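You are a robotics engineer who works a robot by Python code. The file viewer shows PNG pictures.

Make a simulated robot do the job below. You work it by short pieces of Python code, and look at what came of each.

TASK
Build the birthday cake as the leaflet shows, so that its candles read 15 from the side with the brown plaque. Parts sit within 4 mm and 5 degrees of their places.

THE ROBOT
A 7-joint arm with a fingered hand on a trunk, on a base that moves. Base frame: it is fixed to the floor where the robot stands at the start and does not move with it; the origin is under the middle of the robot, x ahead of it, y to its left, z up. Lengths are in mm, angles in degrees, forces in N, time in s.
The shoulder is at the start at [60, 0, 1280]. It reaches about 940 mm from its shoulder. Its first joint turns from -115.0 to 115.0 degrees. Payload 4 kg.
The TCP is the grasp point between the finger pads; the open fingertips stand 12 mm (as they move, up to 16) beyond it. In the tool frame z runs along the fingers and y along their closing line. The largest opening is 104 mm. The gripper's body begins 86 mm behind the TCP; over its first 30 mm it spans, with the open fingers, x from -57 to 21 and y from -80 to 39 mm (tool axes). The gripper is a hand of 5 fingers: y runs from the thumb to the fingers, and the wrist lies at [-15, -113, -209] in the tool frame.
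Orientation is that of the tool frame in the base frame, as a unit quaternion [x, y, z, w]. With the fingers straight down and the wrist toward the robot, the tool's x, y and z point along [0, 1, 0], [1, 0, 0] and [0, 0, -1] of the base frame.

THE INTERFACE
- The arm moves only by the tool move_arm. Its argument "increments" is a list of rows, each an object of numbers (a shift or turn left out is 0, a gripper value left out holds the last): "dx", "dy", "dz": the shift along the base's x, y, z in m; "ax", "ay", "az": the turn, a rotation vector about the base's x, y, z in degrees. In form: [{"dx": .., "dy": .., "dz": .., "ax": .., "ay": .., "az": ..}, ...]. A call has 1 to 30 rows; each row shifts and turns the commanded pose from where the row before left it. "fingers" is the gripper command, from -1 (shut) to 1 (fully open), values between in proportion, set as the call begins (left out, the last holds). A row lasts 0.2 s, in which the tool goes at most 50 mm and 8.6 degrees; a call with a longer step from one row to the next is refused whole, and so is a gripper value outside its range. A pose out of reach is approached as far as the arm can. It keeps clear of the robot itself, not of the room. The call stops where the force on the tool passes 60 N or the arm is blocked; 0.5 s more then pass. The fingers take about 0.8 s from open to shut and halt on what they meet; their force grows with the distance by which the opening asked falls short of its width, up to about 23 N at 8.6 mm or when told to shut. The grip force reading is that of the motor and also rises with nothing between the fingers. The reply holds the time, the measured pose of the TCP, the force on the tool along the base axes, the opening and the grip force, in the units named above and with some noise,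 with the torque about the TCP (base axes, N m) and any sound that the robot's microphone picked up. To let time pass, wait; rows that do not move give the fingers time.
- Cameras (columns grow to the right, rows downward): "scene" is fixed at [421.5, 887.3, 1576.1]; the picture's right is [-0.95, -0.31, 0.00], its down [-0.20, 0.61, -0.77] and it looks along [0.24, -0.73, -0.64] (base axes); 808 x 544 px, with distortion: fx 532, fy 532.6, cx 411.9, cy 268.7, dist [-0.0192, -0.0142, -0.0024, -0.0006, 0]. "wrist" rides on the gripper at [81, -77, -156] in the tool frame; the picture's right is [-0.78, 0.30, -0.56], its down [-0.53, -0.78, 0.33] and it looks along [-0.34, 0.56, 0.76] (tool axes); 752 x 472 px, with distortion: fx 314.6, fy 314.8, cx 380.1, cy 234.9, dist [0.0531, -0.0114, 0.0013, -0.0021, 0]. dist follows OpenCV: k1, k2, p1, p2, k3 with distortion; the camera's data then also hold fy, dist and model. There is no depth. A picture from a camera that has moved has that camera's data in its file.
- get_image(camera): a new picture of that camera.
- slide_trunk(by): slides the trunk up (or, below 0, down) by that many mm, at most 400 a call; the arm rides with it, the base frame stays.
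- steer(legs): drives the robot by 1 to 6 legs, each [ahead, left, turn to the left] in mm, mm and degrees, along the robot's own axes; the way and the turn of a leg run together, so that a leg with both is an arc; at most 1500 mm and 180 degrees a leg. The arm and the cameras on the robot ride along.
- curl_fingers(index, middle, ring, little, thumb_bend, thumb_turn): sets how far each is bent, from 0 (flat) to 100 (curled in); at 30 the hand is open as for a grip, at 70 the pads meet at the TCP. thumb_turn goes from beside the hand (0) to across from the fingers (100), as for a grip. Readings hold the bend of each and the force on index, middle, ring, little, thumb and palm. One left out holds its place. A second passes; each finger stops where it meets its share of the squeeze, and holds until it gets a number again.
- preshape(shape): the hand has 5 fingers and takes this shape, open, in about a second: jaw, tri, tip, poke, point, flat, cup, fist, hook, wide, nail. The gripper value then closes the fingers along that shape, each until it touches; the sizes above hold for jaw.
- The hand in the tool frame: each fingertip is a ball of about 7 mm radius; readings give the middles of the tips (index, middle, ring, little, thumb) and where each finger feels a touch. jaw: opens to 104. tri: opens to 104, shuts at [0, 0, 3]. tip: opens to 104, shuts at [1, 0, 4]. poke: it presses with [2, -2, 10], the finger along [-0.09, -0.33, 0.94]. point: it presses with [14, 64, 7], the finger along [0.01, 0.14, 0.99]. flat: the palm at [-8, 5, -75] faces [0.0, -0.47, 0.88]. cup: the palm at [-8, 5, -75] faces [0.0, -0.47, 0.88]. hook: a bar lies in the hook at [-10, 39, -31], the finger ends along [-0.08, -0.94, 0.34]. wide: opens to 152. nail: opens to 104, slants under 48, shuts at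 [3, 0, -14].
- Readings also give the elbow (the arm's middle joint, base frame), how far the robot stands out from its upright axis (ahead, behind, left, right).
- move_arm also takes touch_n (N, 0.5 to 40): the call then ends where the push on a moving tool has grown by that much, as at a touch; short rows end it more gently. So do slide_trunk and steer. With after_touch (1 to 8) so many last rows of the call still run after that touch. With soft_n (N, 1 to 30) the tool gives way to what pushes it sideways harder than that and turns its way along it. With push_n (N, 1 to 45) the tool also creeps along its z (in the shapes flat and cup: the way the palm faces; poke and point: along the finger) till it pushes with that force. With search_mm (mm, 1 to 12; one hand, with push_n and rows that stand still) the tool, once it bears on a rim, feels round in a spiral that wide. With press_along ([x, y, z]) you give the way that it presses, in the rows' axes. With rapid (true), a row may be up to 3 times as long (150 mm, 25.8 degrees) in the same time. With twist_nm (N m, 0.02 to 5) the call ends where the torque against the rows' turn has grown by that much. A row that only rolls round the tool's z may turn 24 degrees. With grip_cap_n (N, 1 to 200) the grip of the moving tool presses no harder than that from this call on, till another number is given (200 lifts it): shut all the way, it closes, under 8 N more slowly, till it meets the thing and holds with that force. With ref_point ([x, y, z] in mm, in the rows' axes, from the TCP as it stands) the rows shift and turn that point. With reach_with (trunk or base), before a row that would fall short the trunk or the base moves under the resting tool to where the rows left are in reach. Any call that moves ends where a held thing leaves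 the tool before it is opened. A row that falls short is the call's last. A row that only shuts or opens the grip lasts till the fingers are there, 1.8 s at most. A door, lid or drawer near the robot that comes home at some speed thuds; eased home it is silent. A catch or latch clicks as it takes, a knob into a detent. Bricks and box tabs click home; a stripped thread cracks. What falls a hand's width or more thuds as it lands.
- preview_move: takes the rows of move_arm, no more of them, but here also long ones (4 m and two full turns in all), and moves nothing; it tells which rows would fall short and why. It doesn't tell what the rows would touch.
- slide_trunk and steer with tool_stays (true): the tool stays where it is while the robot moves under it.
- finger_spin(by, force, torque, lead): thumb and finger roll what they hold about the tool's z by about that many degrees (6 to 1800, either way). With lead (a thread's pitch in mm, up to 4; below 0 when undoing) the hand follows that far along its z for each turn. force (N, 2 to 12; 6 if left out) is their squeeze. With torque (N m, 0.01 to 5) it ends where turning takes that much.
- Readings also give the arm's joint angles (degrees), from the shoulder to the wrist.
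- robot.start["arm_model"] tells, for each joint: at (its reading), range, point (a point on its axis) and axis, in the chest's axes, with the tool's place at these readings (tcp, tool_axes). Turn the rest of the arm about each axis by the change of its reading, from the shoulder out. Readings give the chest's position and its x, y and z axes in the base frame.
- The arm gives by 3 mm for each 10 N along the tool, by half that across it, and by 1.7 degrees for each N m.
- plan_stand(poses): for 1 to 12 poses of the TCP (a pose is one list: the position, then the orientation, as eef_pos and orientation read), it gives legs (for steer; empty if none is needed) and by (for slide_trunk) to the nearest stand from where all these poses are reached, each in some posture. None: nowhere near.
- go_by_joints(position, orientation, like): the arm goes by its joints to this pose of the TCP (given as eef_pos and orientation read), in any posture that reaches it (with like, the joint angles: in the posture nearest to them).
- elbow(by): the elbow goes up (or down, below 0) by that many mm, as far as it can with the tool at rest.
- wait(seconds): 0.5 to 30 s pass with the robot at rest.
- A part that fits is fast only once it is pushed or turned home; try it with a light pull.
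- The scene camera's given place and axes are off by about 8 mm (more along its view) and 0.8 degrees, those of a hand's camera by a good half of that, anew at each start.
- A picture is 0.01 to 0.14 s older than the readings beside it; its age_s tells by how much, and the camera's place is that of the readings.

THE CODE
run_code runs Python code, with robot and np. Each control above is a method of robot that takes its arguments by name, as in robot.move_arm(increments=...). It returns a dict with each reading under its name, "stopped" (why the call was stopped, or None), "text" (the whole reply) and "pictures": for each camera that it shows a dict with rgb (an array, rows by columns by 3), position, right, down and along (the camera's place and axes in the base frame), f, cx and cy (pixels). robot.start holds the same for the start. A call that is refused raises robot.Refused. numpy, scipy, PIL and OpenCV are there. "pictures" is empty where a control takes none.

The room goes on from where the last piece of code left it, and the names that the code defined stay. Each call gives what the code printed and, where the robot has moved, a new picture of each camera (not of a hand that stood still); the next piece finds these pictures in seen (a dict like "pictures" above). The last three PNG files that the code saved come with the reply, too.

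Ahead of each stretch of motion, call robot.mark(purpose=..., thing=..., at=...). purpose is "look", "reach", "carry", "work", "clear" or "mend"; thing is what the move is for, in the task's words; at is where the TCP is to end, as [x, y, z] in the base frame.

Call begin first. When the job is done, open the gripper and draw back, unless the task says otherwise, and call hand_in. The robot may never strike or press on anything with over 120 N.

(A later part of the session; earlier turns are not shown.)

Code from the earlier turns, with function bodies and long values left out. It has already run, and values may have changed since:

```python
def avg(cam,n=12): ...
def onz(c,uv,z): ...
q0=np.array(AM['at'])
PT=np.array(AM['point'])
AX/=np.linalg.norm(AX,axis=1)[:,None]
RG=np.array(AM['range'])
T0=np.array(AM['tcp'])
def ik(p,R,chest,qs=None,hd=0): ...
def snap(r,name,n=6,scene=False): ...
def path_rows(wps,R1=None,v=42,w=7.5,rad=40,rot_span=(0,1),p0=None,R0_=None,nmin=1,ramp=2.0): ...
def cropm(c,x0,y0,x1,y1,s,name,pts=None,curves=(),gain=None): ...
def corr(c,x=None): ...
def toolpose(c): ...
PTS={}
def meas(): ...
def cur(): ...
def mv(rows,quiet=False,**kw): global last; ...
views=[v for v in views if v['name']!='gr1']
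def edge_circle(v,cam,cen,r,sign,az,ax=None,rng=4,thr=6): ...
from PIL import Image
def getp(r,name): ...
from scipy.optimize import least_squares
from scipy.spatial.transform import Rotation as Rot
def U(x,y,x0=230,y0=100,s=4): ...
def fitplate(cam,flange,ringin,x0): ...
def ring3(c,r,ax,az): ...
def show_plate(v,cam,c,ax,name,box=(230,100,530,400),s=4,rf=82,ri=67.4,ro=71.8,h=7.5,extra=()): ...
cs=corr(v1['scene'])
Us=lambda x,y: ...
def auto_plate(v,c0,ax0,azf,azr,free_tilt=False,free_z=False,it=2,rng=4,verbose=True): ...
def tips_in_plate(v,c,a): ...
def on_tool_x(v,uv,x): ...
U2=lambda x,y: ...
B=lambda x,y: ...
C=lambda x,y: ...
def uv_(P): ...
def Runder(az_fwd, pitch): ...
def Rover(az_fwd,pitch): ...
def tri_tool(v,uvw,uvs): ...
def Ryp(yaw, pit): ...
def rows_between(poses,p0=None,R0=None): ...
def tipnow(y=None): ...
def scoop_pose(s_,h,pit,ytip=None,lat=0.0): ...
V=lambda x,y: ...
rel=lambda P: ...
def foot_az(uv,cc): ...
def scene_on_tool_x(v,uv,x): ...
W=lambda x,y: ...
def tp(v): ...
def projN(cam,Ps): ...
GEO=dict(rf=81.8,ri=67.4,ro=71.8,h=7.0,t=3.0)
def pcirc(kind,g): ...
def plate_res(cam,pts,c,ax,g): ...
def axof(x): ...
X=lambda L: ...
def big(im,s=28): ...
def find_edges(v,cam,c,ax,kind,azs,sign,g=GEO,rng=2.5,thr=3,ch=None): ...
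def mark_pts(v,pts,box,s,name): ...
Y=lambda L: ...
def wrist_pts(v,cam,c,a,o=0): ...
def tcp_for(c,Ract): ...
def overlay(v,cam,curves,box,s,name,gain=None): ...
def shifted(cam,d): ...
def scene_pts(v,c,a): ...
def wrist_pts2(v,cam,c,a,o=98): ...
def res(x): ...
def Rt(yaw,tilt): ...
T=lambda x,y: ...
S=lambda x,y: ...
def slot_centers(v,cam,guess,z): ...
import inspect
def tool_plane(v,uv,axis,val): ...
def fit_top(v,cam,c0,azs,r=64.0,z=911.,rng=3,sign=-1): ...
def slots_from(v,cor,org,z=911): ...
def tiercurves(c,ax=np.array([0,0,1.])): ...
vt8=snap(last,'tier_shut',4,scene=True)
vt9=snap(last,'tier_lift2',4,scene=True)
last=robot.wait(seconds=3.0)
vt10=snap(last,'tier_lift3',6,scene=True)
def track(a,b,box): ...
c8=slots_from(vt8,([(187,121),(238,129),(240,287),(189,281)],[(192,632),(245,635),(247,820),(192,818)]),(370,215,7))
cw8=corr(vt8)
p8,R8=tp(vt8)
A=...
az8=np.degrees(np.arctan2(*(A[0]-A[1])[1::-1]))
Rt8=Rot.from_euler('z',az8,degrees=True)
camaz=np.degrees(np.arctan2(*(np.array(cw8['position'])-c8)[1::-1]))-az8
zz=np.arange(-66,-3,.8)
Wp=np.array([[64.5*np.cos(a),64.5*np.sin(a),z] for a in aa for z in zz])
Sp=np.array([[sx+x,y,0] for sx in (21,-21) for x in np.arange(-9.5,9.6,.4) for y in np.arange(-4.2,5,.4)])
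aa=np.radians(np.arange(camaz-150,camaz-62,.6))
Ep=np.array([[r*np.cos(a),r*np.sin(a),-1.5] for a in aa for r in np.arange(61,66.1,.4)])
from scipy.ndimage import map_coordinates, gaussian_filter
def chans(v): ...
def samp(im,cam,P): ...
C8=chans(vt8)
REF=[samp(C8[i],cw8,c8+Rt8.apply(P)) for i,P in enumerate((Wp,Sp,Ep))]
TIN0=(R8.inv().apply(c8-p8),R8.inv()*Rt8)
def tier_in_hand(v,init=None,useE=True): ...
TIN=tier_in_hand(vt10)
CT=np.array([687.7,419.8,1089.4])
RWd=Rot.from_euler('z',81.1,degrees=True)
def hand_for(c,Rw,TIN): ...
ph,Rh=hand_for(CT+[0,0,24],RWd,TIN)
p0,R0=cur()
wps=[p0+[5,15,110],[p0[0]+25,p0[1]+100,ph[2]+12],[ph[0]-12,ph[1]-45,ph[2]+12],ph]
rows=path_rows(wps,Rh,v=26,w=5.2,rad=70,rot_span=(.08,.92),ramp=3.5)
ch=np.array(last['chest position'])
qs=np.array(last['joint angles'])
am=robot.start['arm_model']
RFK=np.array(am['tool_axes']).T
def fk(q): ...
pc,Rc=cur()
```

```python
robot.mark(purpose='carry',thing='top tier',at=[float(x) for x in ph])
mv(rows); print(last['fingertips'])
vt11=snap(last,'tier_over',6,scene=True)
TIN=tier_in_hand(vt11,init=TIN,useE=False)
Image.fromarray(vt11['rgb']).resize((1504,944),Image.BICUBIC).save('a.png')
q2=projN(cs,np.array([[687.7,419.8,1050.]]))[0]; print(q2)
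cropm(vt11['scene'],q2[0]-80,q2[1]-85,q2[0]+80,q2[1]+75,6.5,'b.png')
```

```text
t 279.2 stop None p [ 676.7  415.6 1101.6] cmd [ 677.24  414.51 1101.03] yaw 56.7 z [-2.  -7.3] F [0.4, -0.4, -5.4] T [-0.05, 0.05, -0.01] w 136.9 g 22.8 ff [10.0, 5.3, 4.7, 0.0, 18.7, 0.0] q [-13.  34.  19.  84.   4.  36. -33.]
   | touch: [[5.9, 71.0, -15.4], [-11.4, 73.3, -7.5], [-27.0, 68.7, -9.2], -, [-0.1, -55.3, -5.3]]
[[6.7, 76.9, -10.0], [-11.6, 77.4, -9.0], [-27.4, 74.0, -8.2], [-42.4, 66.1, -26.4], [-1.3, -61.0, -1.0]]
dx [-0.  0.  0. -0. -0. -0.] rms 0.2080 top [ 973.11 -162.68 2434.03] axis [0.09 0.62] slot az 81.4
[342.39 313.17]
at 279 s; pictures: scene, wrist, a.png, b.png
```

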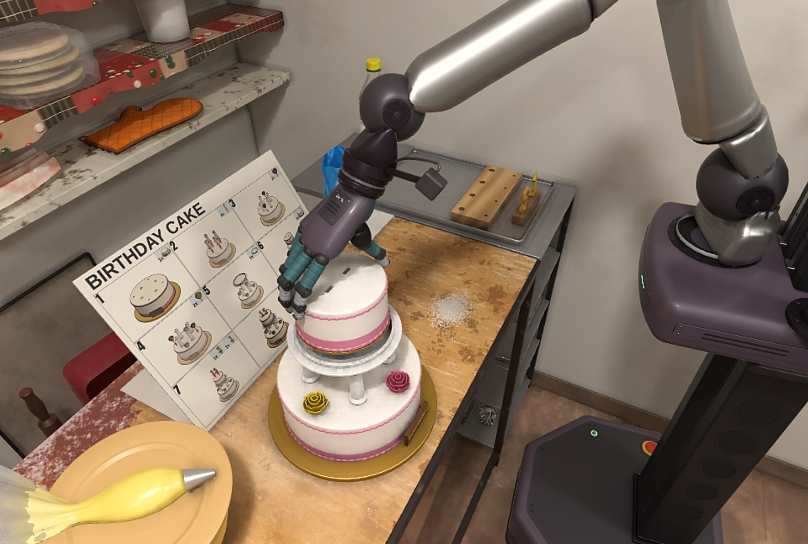

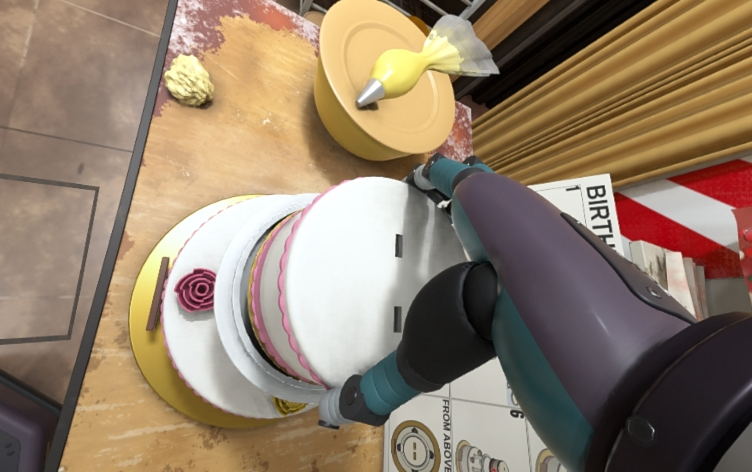

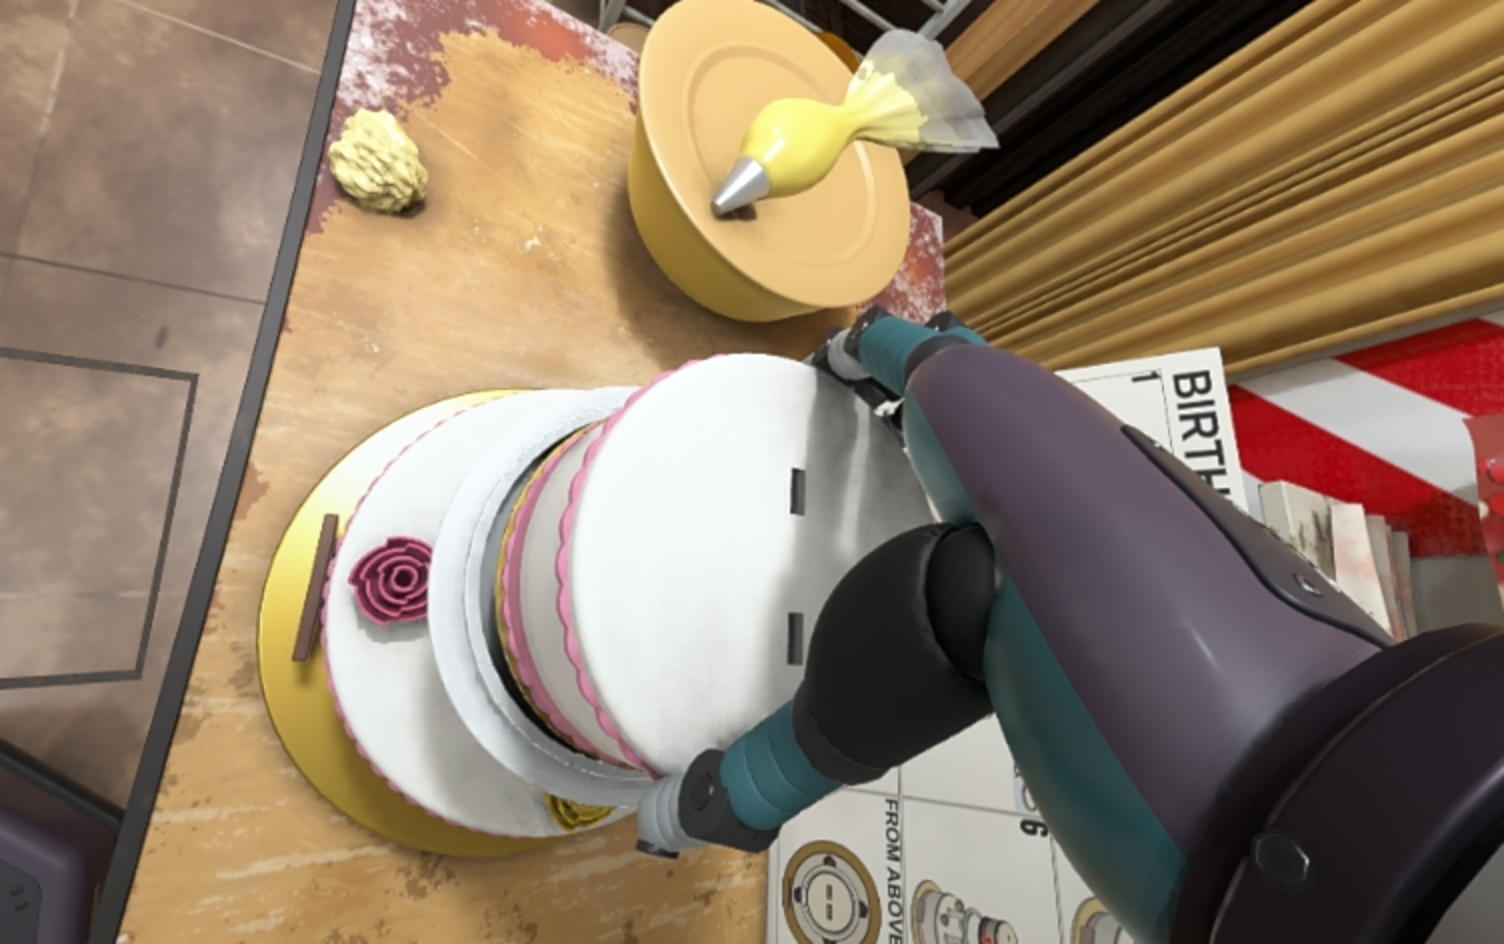

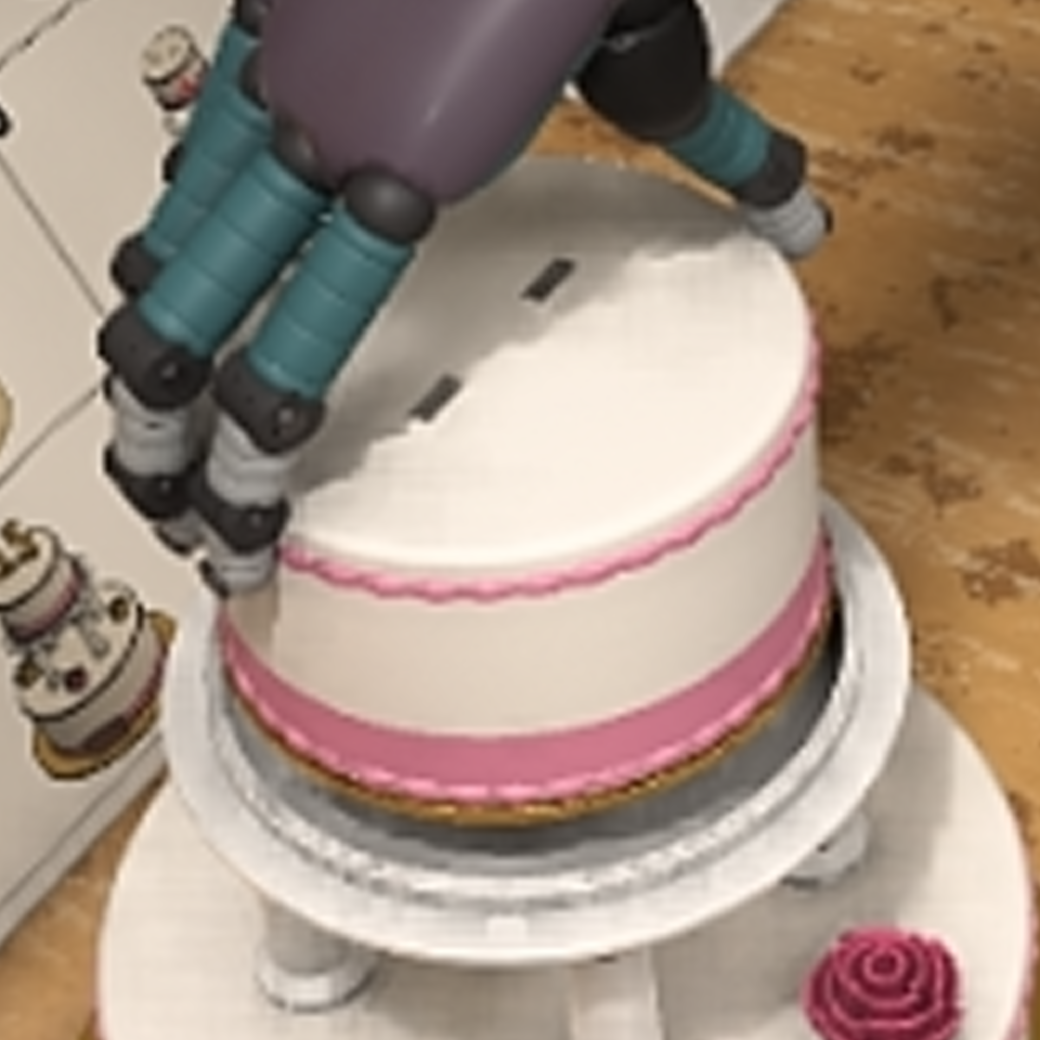

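```python
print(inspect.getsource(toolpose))
import re
G=globals()
for n,f in list(G.items()):
    if inspect.isfunction(f):
        names=set(f.__code__.co_names)
        for c_ in f.__code__.co_consts:
            if hasattr(c_,'co_names'): names|=set(c_.co_names)
        g=[x for x in names if x in G and not callable(G[x]) and not inspect.ismodule(G[x])]
        if g: print(n,g)
```

```text
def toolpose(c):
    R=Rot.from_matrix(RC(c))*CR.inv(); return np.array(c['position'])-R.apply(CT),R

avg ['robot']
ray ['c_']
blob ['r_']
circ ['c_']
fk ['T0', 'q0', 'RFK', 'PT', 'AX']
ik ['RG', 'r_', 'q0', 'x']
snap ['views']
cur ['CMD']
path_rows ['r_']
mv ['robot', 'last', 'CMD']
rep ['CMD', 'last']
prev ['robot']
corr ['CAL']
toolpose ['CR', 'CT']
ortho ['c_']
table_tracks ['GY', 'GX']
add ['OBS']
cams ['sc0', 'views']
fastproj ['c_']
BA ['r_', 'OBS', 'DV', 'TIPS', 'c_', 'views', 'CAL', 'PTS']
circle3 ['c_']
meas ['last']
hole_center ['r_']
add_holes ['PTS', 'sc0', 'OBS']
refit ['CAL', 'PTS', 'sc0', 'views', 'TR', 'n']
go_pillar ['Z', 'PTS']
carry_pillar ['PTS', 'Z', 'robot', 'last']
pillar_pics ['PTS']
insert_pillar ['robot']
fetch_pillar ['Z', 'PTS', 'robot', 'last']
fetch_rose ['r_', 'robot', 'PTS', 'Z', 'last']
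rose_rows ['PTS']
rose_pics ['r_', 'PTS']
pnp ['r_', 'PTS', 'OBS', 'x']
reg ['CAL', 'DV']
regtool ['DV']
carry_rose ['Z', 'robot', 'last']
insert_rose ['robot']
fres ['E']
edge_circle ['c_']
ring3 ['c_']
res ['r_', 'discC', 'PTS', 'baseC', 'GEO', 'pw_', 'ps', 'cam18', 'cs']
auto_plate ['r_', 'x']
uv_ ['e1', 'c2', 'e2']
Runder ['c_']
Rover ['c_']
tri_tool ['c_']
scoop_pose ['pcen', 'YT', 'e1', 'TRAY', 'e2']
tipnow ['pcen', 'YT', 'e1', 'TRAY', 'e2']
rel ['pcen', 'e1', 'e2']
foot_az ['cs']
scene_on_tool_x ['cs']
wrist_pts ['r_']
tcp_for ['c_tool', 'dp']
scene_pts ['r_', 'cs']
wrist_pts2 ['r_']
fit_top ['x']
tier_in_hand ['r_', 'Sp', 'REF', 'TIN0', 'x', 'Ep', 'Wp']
at 279 s; pictures: none, as the robot has not moved
```

```python
CTIER=np.array([687.7,419.8,1089.4])
CT=R8.inv().apply(np.array(vt8['position'])-p8); print(CT)
TIN=tier_in_hand(vt11,init=TIN,useE=False)
p,R=tp(vt11); ctop=p+R.apply(TIN[0]); axw=(R*TIN[1]).apply([0,0,1.]); print('base centre',ctop-72*axw)
print(GEO)
az=np.arange(0,360,4)
cur_t=[ring3(ctop-72*axw,66,axw,az),ring3(ctop,63.5,axw,az)]
PC=np.array([687.7,419.8,1017.4]); UP=np.array([0,0,1.])
cur_p=[np.r_[ring3(PC+UP*7.4,67.9,UP,az),ring3(PC,82,UP,az)]]
overlay(vt11['scene'],corr(vt11['scene']),cur_t+cur_p,(275,240,410,385),7.5,'a.png')
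overlay(vt11,corr(vt11),cur_t+cur_p,(200,170,400,420),4.5,'b.png')
```

```text
[  81.79  -76.14 -155.17]
dx [-0.44  0.68  1.36 -0.34  1.46 -0.01] rms 0.0910 top [ 690.45  418.13 1111.79] axis [ 1.11 -0.46] slot az 81.2
base centre [ 689.06  418.71 1039.8 ]
{'rf': np.float64(82.10145523592026), 'ri': np.float64(67.85797978199776), 'ro': np.float64(71.83462485678689), 'h': np.float64(7.400278405926011), 't': np.float64(2.364160398637486)}
at 279 s; pictures: a.png, b.png
```

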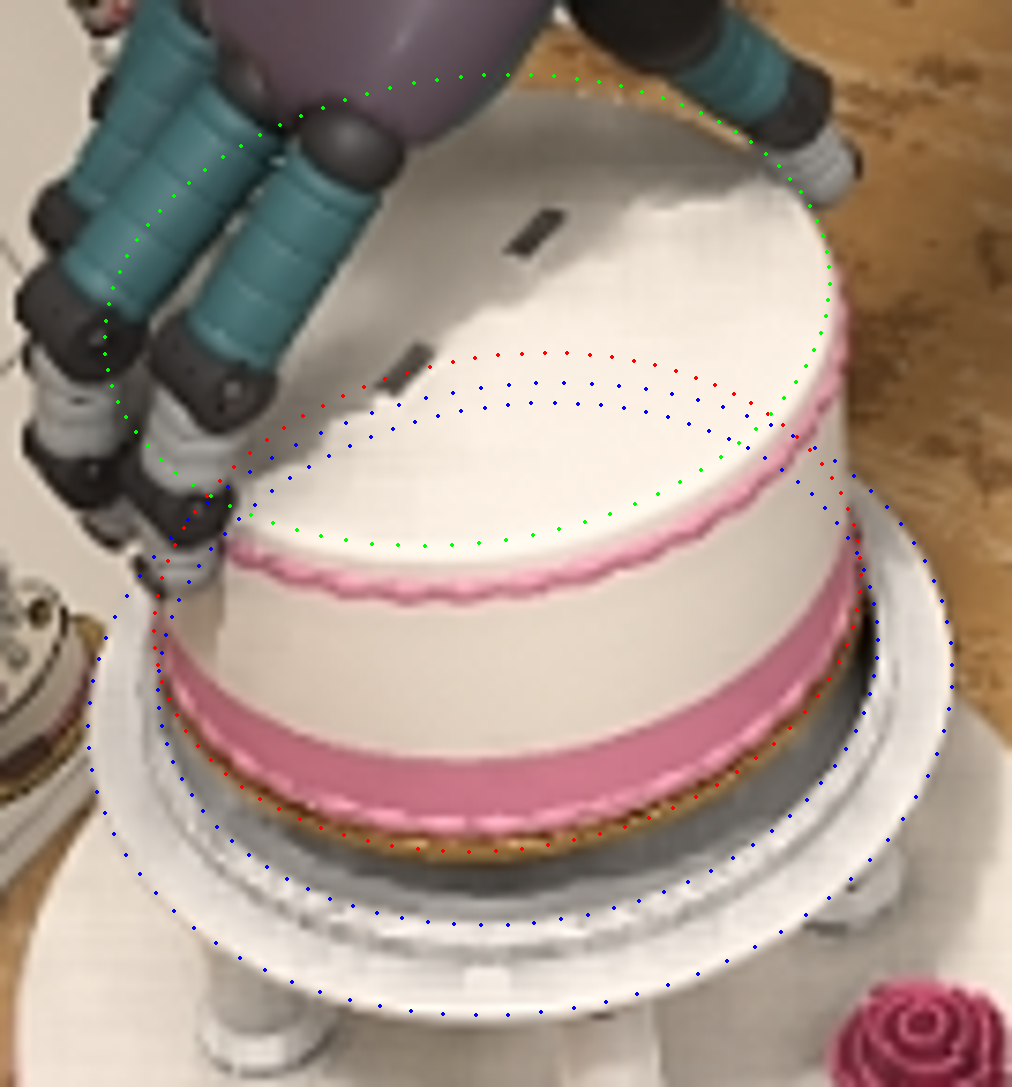

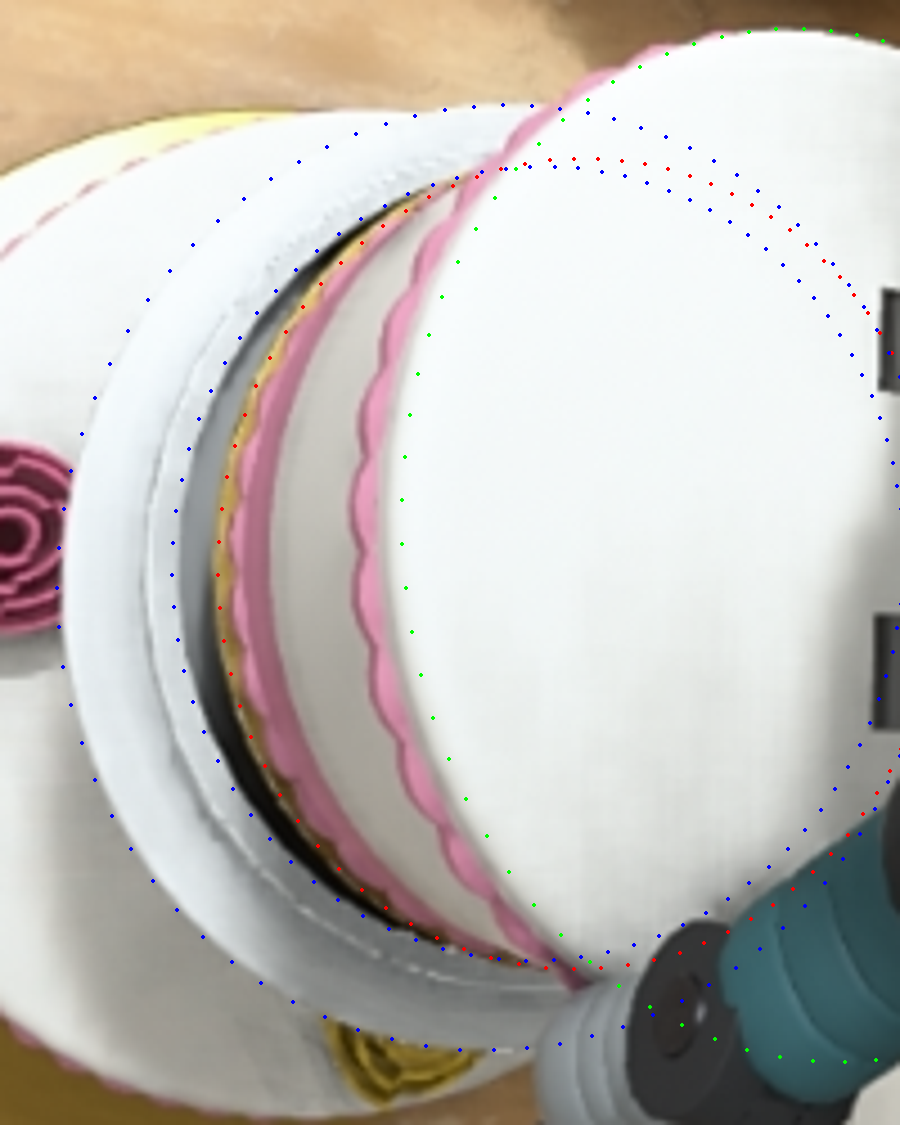

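```python
def pinkch(f): return (f[...,0]+f[...,2]-2*f[...,1])/(f.sum(2)+30)*300
def goldch(f): return (f[...,0]-f[...,2])/(f.sum(2)+30)*300
def lum(f): return f.mean(2)
def edges_on(v,cam,c,r,ax,azs,sign,chf,rng=3,thr=2):
    img=chf(np.asarray(v['f32'],float)); azs=np.asarray(azs,float)
    P_=projN(cam,ring3(c,r,ax,azs)); Q_=projN(cam,ring3(c,r,ax,azs+.5)); C_=projN(cam,[c])[0]
    out=[]; ts=np.arange(-rng-1,rng+1.01,0.1)
    for p_,q_ in zip(P_,Q_):
        t=(q_-p_)/np.linalg.norm(q_-p_); n=np.array([t[1],-t[0]]); n=n if n@(p_-C_)>0 else -n
        prof=np.mean([map_coordinates(img,[p_[1]+ts*n[1]+k*t[1],p_[0]+ts*n[0]+k*t[0]],order=1) for k in (-1,0,1)],0)
        gr=np.gradient(gaussian_filter(prof,5),0.1)*sign; m=np.abs(ts)<=rng
        i=np.argmax(np.where(m,gr,-1e9))
        if gr[i]>thr and abs(ts[i])<rng-0.05: out.append(p_+ts[i]*n)
    return np.array(out)
def cres(cam,uvs,c,r,ax):
    cv_=projN(cam,ring3(c,r,ax,np.arange(0,360.1,2))); a=cv_[:-1]; dd_=cv_[1:]-a; L2=(dd_**2).sum(1); out=[]
    for u in uvs:
        t=np.clip(((u-a)*dd_).sum(1)/L2,0,1); i=np.linalg.norm(u-a-t[:,None]*dd_,axis=1).argmin()
        out.append(((u-a[i])[0]*dd_[i][1]-(u-a[i])[1]*dd_[i][0])/np.sqrt(L2[i]))
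    return np.array(out)
def show_pts(v,groups,box,s,name):
    from PIL import ImageDraw
    img=Image.fromarray(v['rgb']).crop(box).resize((int((box[2]-box[0])*s),int((box[3]-box[1])*s)),Image.BICUBIC); dr=ImageDraw.Draw(img)
    for i,g in enumerate(groups):
        for u in g:
            x=(u[0]+.5-box[0])*s;y=(u[1]+.5-box[1])*s; dr.ellipse([x-2,y-2,x+2,y+2],fill=['red','lime','blue','cyan','black'][i%5])
    img.save(name)
# calibrate ribbon and board on the table (vt8 wrist + scene)
sc8=corr(vt8['scene'])
ew_r=edges_on(vt8,cw8,c8-UP*55,64.7,UP,np.arange(40,140,3),+1,pinkch,rng=5)
es_r=edges_on(vt8['scene'],sc8,c8-UP*55,64.7,UP,np.arange(35,175,4),+1,pinkch,rng=4)
show_pts(vt8,[ew_r],(235,190,400,410),4.5,'a.png'); show_pts(vt8['scene'],[es_r],(410,235,500,320),11,'b.png')
for nm,cam,e in (('w',cw8,ew_r),('s',sc8,es_r)):
    s=least_squares(lambda x:cres(cam,e,c8-UP*x[0],x[1],UP),[55,64.7],loss='soft_l1',f_scale=.3); print(nm,s.x,np.std(s.fun),len(e))
cropm(vt11,370,215,420,355,7,'c.png')
```

```text
w [50.26 64.46] 0.16650738454166203 34
s [48.6  64.67] 0.08171757639179839 35
at 279 s; pictures: a.png, b.png, c.png
```

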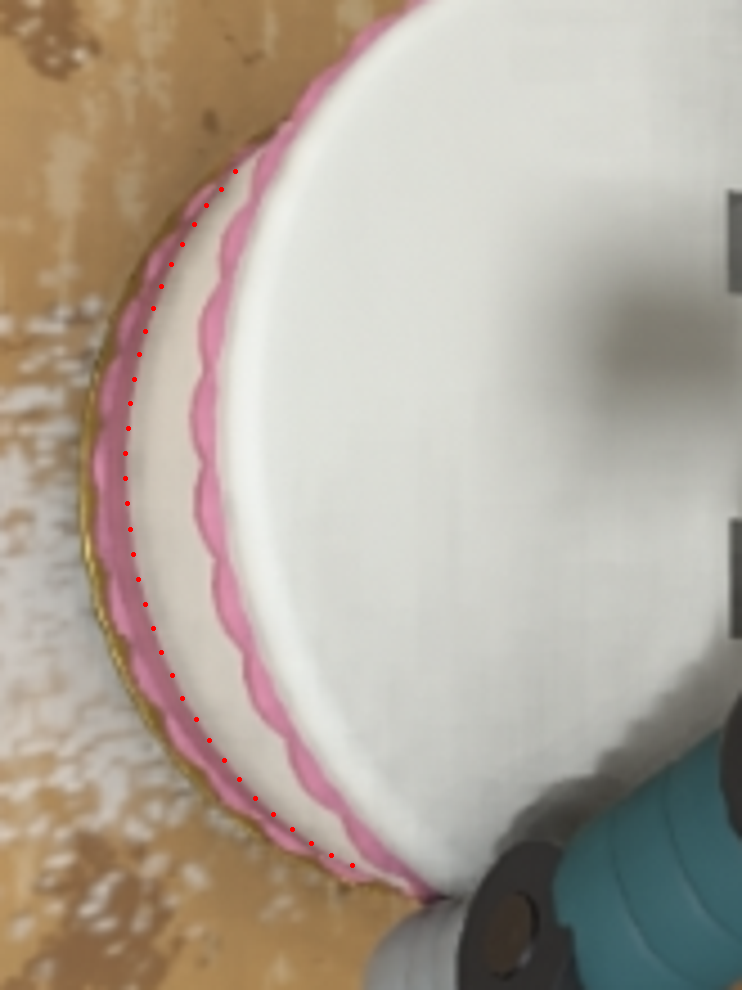

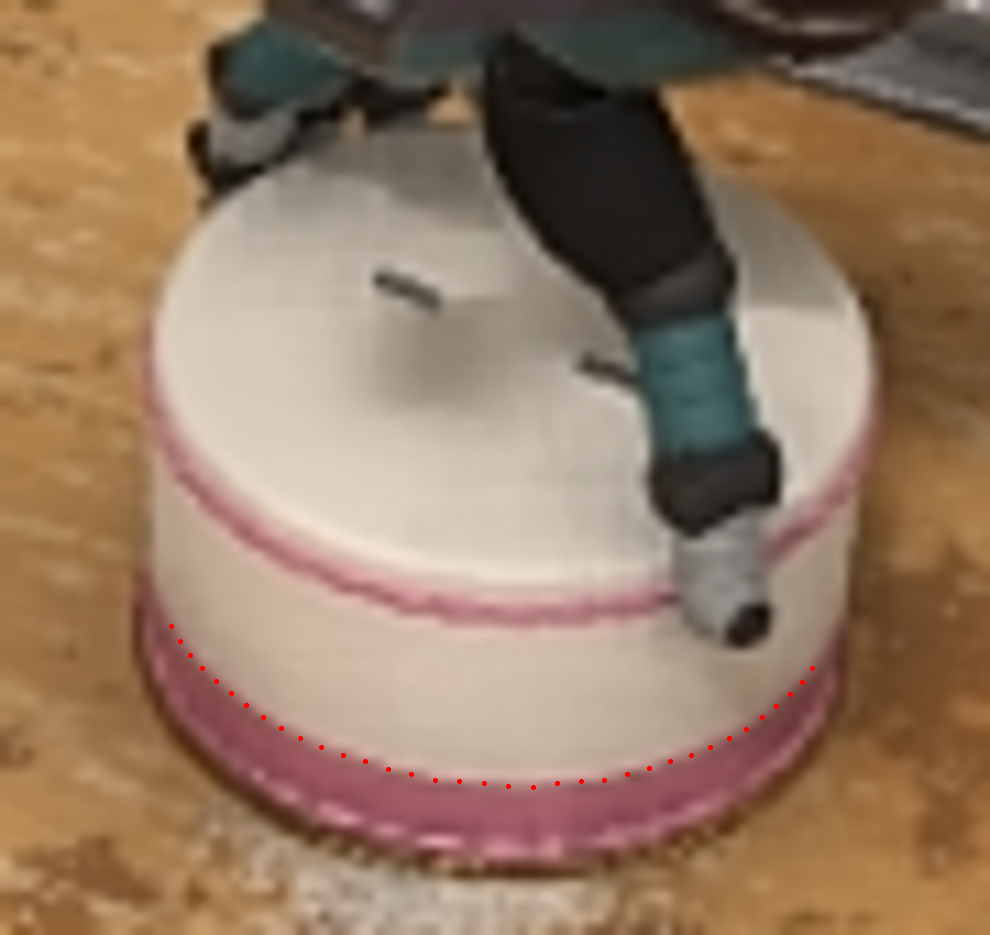

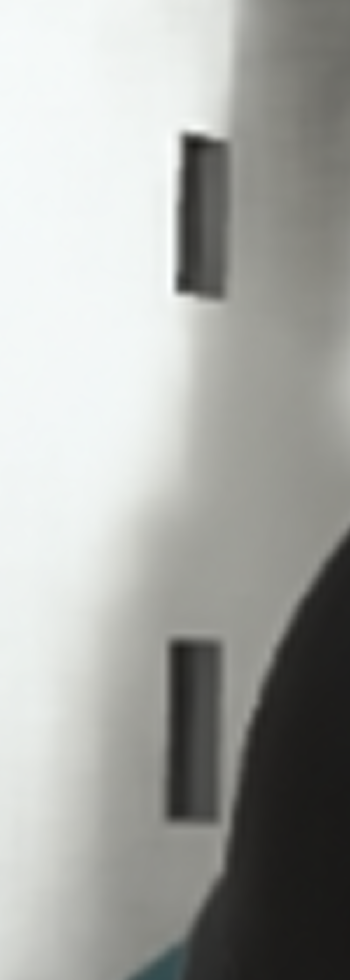

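```python
def centroid(v,u,w=7,h=7):
    f=np.asarray(v['f32'],float).mean(2); x0,y0=int(round(u[0])),int(round(u[1])); sub=f[y0-h:y0+h+1,x0-w:x0+w+1]
    wg=np.clip((sub.min()+45)-sub,0,25); yy,xx=np.indices(sub.shape)
    return np.array([(wg*xx).sum()/wg.sum()+x0-w,(wg*yy).sum()/wg.sum()+y0-h])
SLC=np.array([[21.07+7,2.65,0],[21.07+7,-2.65,0],[21.07-7,-2.65,0],[21.07-7,2.65,0],[-21.07+7,2.65,0],[-21.07+7,-2.65,0],[-21.07-7,-2.65,0],[-21.07-7,2.65,0]])
def joint_tier(v,wc,c0,R0w,show=True,plate=True):
    cw=corr(v); sc=corr(v['scene']); ax0=R0w.apply(UP)
    ew=edges_on(v,cw,c0-ax0*49.5,64.6,ax0,np.arange(140,240,3),+1,pinkch,rng=4)
    es=edges_on(v['scene'],sc,c0-ax0*49.5,64.6,ax0,np.arange(50,190,3),+1,pinkch,rng=4)
    er=edges_on(v,cw,PC+UP*GEO['h'],GEO['ri'],UP,np.arange(125,250,3),+1,lum,rng=2.5,thr=12) if plate else []
    ef=edges_on(v,cw,PC,GEO['rf'],UP,np.arange(165,262,2),-1,lum,rng=2.5,thr=6)
    ss=[centroid(v['scene'],projN(sc,[c0+R0w.apply([sx,0,0])])[0]+[0,2]) for sx in (21.07,-21.07)]
    def res(x):
        Rw=Rot.from_rotvec(np.radians(x[3:6]))*R0w; c=c0+x[:3]; ax=Rw.apply(UP); cam=shifted(cw,x[6:9])
        return np.r_[cres(cam,ew,c-ax*49.8,64.5,ax)/.3,cres(sc,es,c-ax*49.2,64.6,ax)/.25,(projN(cam,c+Rw.apply(SLC))-wc).ravel()/.3,
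            (projN(sc,c+Rw.apply([[21.07,0,0],[-21.07,0,0]]))-np.array(ss)).ravel()/.2,
            cres(cam,er,PC+UP*GEO['h'],GEO['ri'],UP)/.4 if len(er) else [],cres(cam,ef,PC,GEO['rf'],UP)/.4,x[6:9]/1.5]
    s=least_squares(res,np.zeros(9),loss='soft_l1'); x=s.x
    Rw=Rot.from_rotvec(np.radians(x[3:6]))*R0w; c=c0+x[:3]; ax=Rw.apply(UP); ex=Rw.apply([1.,0,0])
    print('top',c,'base',c-72*ax,'axis',ax[:2]*57.3,'az %.1f'%np.degrees(np.arctan2(ex[1],ex[0])),'cam shift',x[6:9],'rms',np.std(s.fun).round(2),len(ew),len(es),len(er),len(ef))
    if show:
        show_pts(v,[ew,er,ef,wc],(200,170,420,420),4.3,'a.png'); show_pts(v['scene'],[es,ss],(275,240,410,385),7.5,'b.png')
    return c,Rw,x[6:9]
wc11=np.array([U(x,y,370,215,7) for x,y in [(181,133),(230,141),(226,299),(176,292),(169,639),(222,641),(219,823),(166,822)]])
cj,Rj,shj=joint_tier(vt11,wc11,ctop,R*TIN[1])
```

```text
top [ 689.75  418.18 1110.55] base [ 688.31  419.05 1038.57] axis [ 1.15 -0.69] az 81.1 cam shift [-0.67 -0.04 -1.16] rms 0.87 33 47 42 47
at 279 s; pictures: a.png, b.png
```

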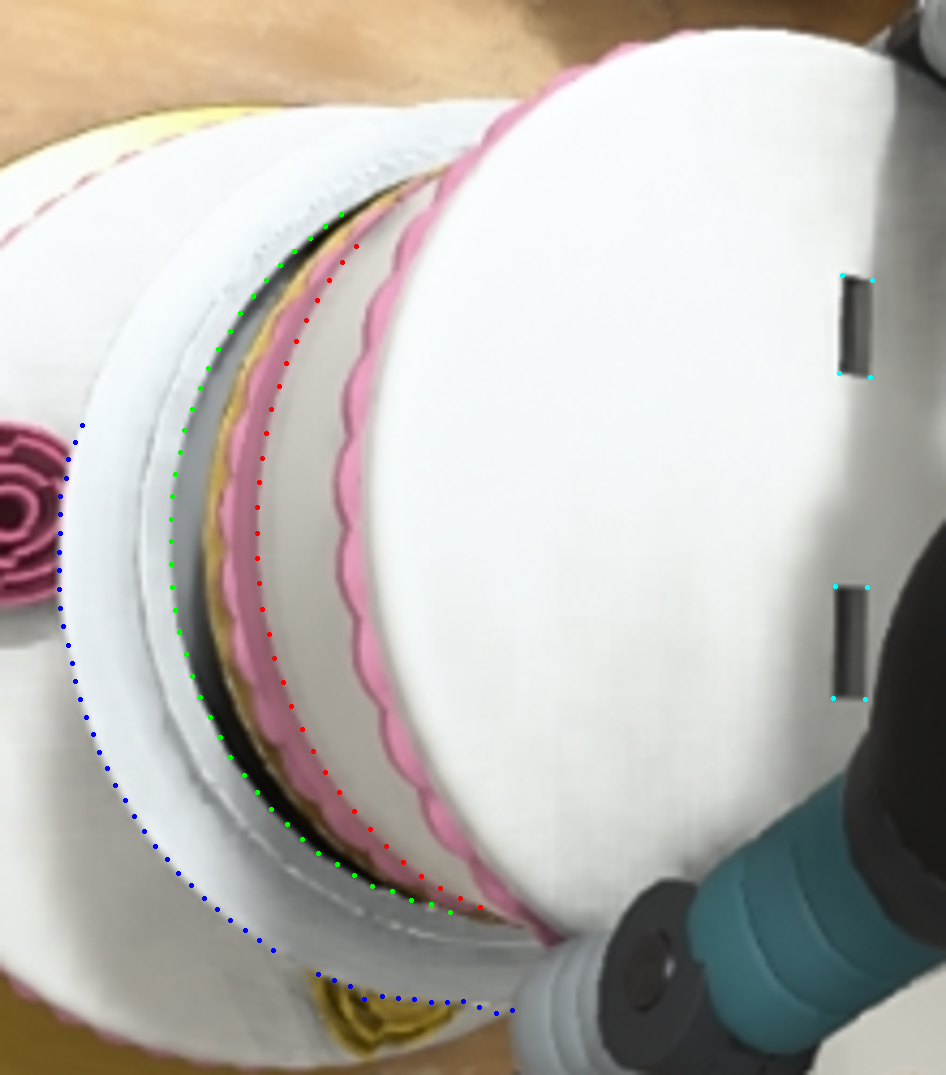

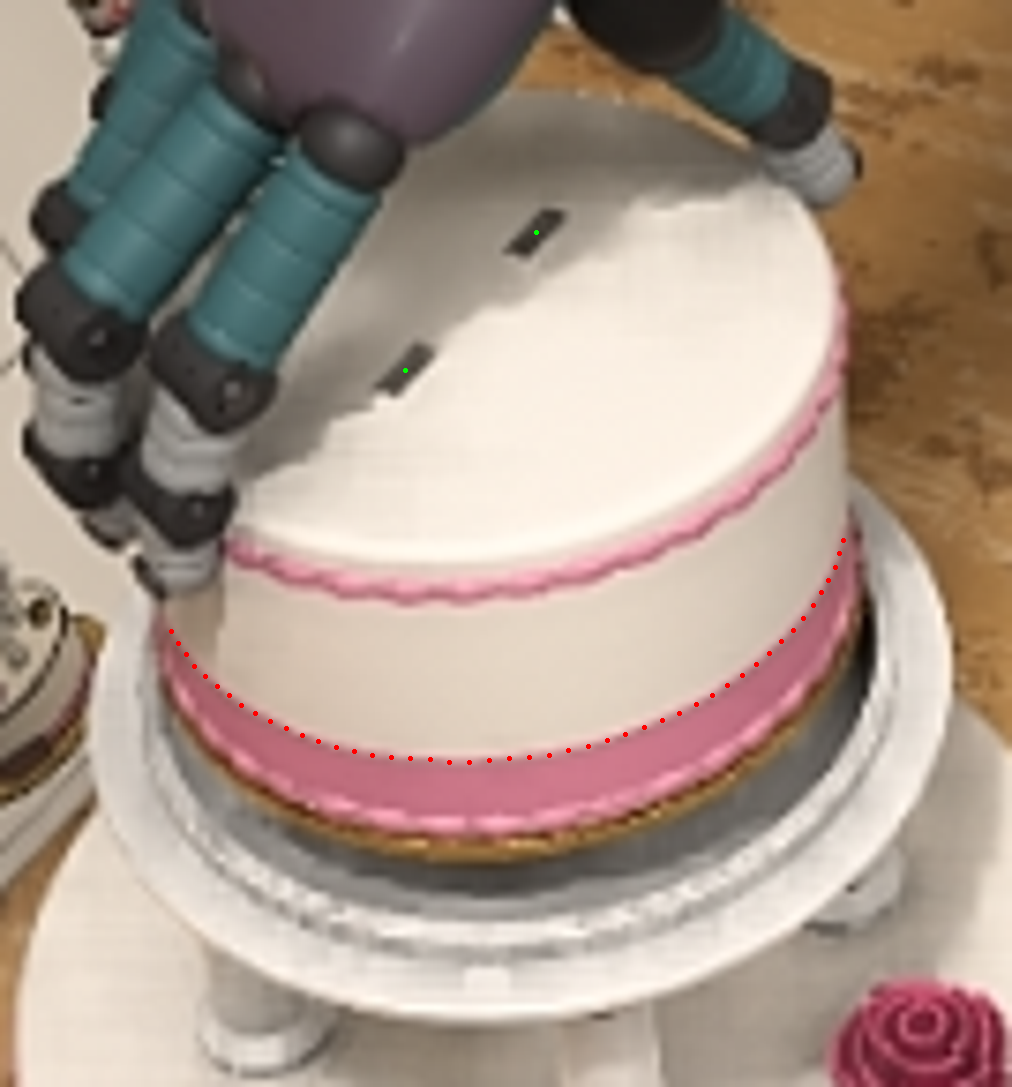

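```python
pA,RA=cur(); axj=Rj.apply(UP); bj=cj-72*axj
dR=Rot.align_vectors([UP],[axj])[0]
def posef(f,dz):
    d_=Rot.from_rotvec(dR.as_rotvec()*f)
    return (bj+d_.apply(pA-bj)+f*np.array([PC[0]-bj[0],PC[1]-bj[1],0])+[0,0,-dz], d_*RA)
ps_=[posef(.4,2.5),posef(.8,5.5),posef(1,8.5),posef(1,11),posef(1,13.5),posef(1,16),posef(1,18),posef(1,20),posef(1,21.5),posef(1,23),posef(1,24.5)]
robot.mark(purpose='carry',thing='top tier',at=[float(x) for x in posef(1,21.2)[0]])
mv(rows_between(ps_),touch_n=4.5); print(last['fingertips'], 'went',pA[2]-meas()[0][2])
vt12=snap(last,'tier_down',6,scene=True)
Image.fromarray(vt12['rgb']).resize((1504,944),Image.BICUBIC).save('a.png')
cropm(vt12['scene'],275,245,410,390,7.5,'b.png'); cropm(vt12,370,215,420,355,7,'c.png')
```

```text
t 282.1 stop stopped in row 11: the force on the tool changed by as much as was asked; the commanded pose now lies on the row's line, as far along as the tool got p [ 675.8  418.  1080.4] cmd [ 675.38  416.01 1080.38] yaw 56.5 z [-0.9 -7.8] F [-0.8, 0.6, -3.6] T [-0.09, 0.12, -0.06] w 136.9 g 23.8 ff [10.1, 5.6, 4.4, 0.0, 18.8, 0.0] q [-14.  35.  18.  86.   2.  33. -32.]
   | touch: [[4.7, 71.0, -15.8], [-11.9, 73.4, -8.0], [-26.4, 71.0, -8.2], -, [-1.0, -54.7, -6.0]]
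   | stopped in row 11: the force on the tool changed by as much as was asked; the commanded pose now lies on the row's line, as far along as the tool got
[[6.7, 76.9, -10.0], [-11.6, 77.4, -9.0], [-28.2, 74.1, -9.0], [-42.4, 66.1, -26.4], [-1.3, -60.0, -2.1]] went 20.626229327074952
at 282 s; pictures: scene, wrist, a.png, b.png, c.png
```

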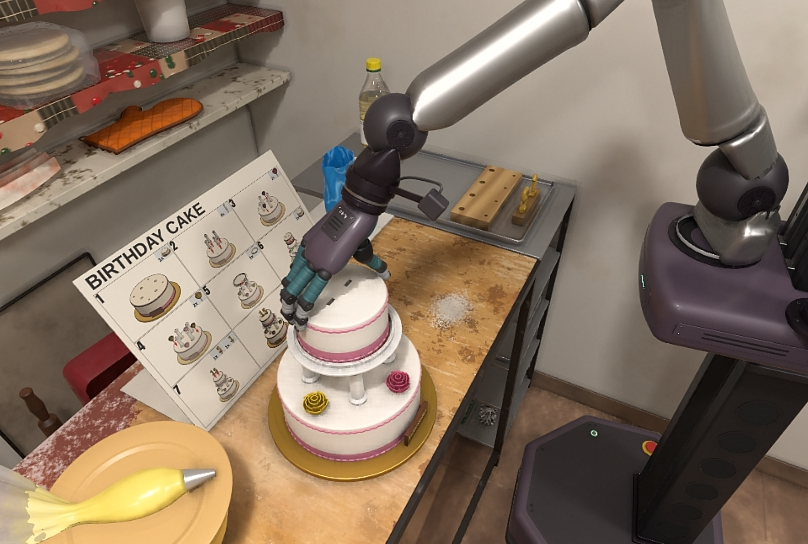

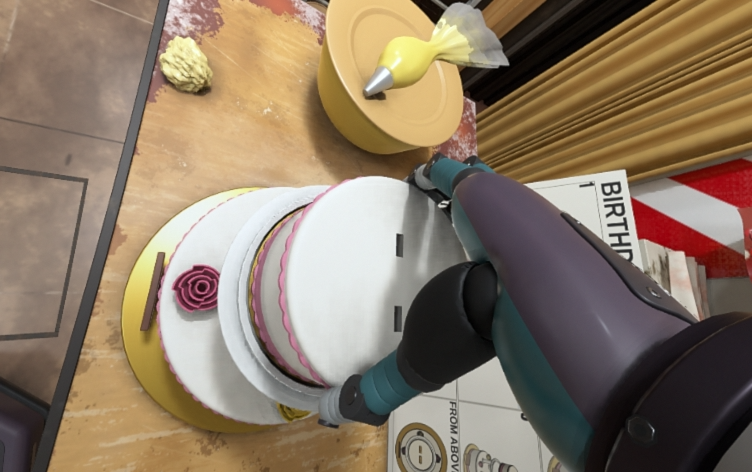

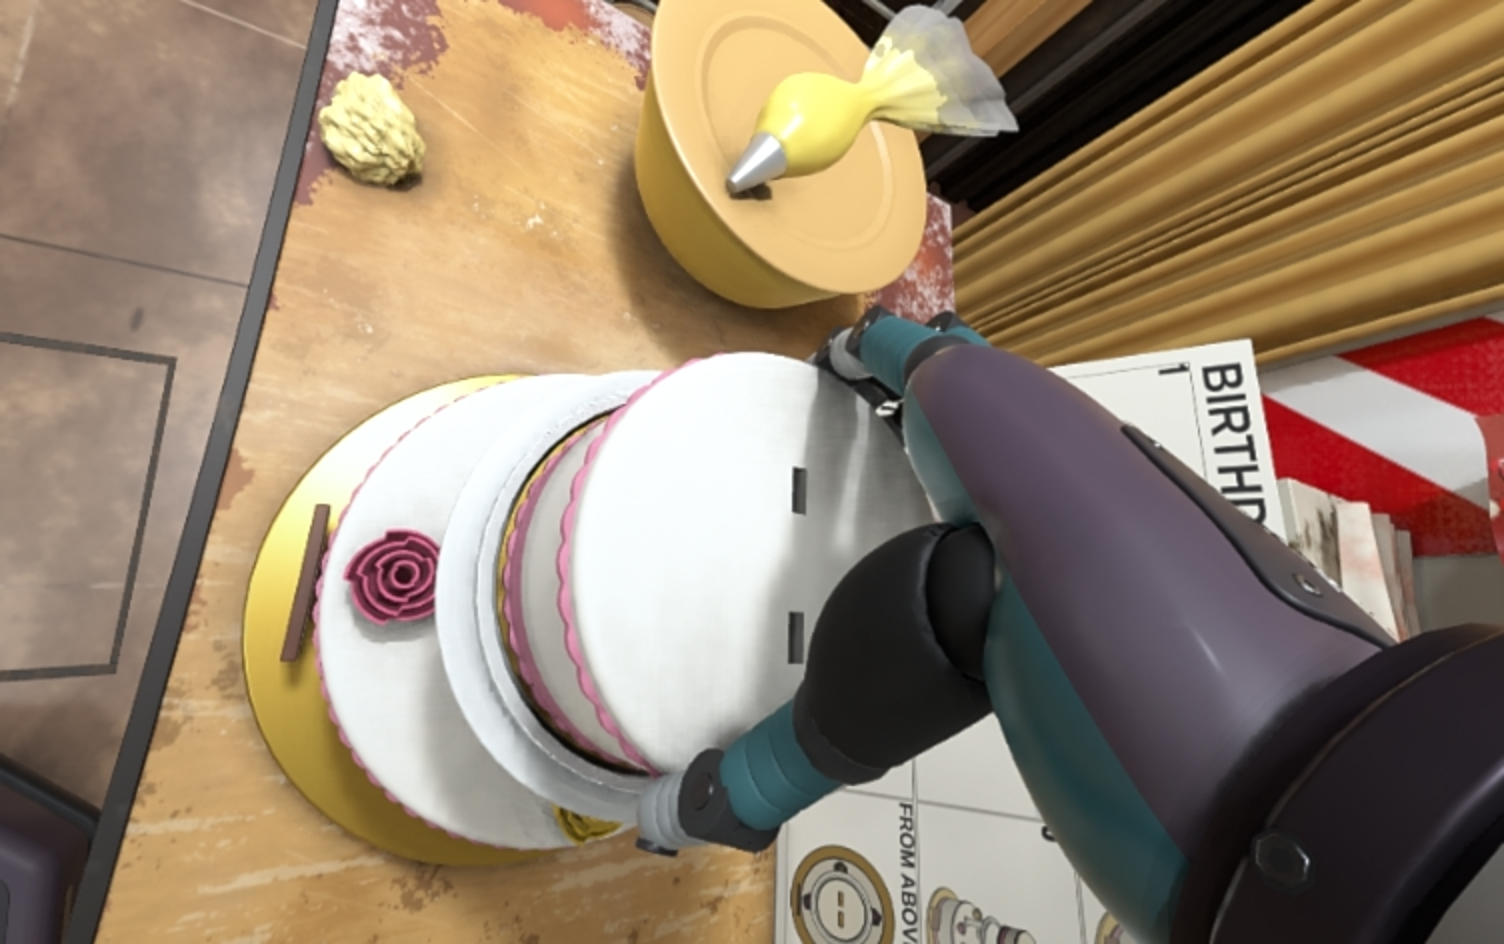

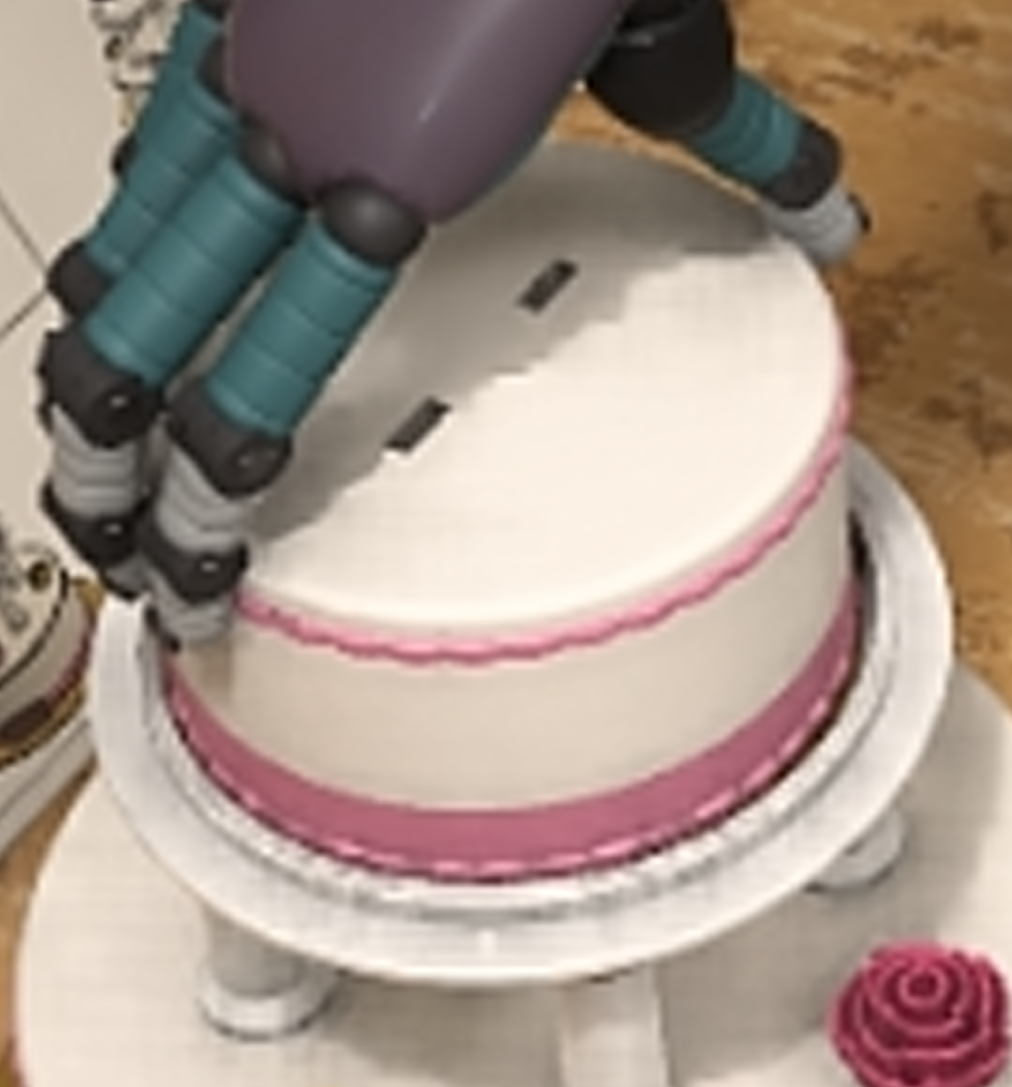

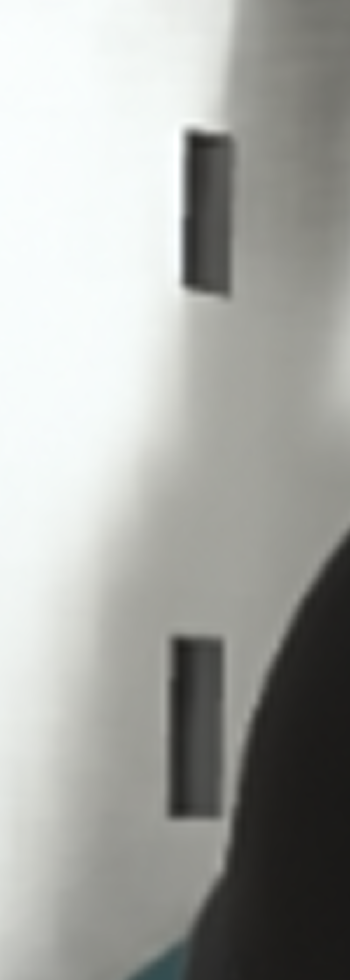

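```python
wc12=np.array([U(x,y,370,215,7) for x,y in [(185,129),(234,137),(231,297),(182,288),(171,636),(224,638),(222,818),(169,817)]])
cj2,Rj2,shj2=joint_tier(vt12,wc12,CTIER+[0,0,.5],RWd,show=False)
scn=avg('scene',16)
cropm(scn,500,160,560,235,14,'a.png')
for v in views:
    if v['name'] in ('atr2','atr3','atr4','atr1','atp2','atp3','atp4','overp1','atp1','stand') :
        print(v['name'],np.round(projN(corr(v),[PTS['w5'],PTS['w1']])),np.round(np.linalg.norm(np.array(v['position'])-PTS['w5'])))
```

```text
top [ 688.89  420.02 1090.29] base [ 688.67  420.14 1018.29] axis [ 0.17 -0.09] az 80.9 cam shift [-0.11 -0.32 -0.58] rms 0.78 33 47 42 46
stand [[293. 292.]
 [345. 332.]] 381.0
overp1 [[334. 513.]
 [421. 526.]] 300.0
atp1 [[425. 630.]
 [540. 630.]] 226.0
atp2 [[278. 654.]
 [448. 646.]] 188.0
atp3 [[ 21. 662.]
 [302. 651.]] 166.0
atp4 [[-226.  565.]
 [  86.  655.]] 174.0
atr1 [[555. 404.]
 [621. 375.]] 206.0
atr3 [[309. 556.]
 [491. 433.]] 125.0
atr4 [[-254.  389.]
 [ 241.  440.]] 116.0
atr2 [[290. 312.]
 [376. 594.]] 112.0
at 282 s; pictures: a.png
```

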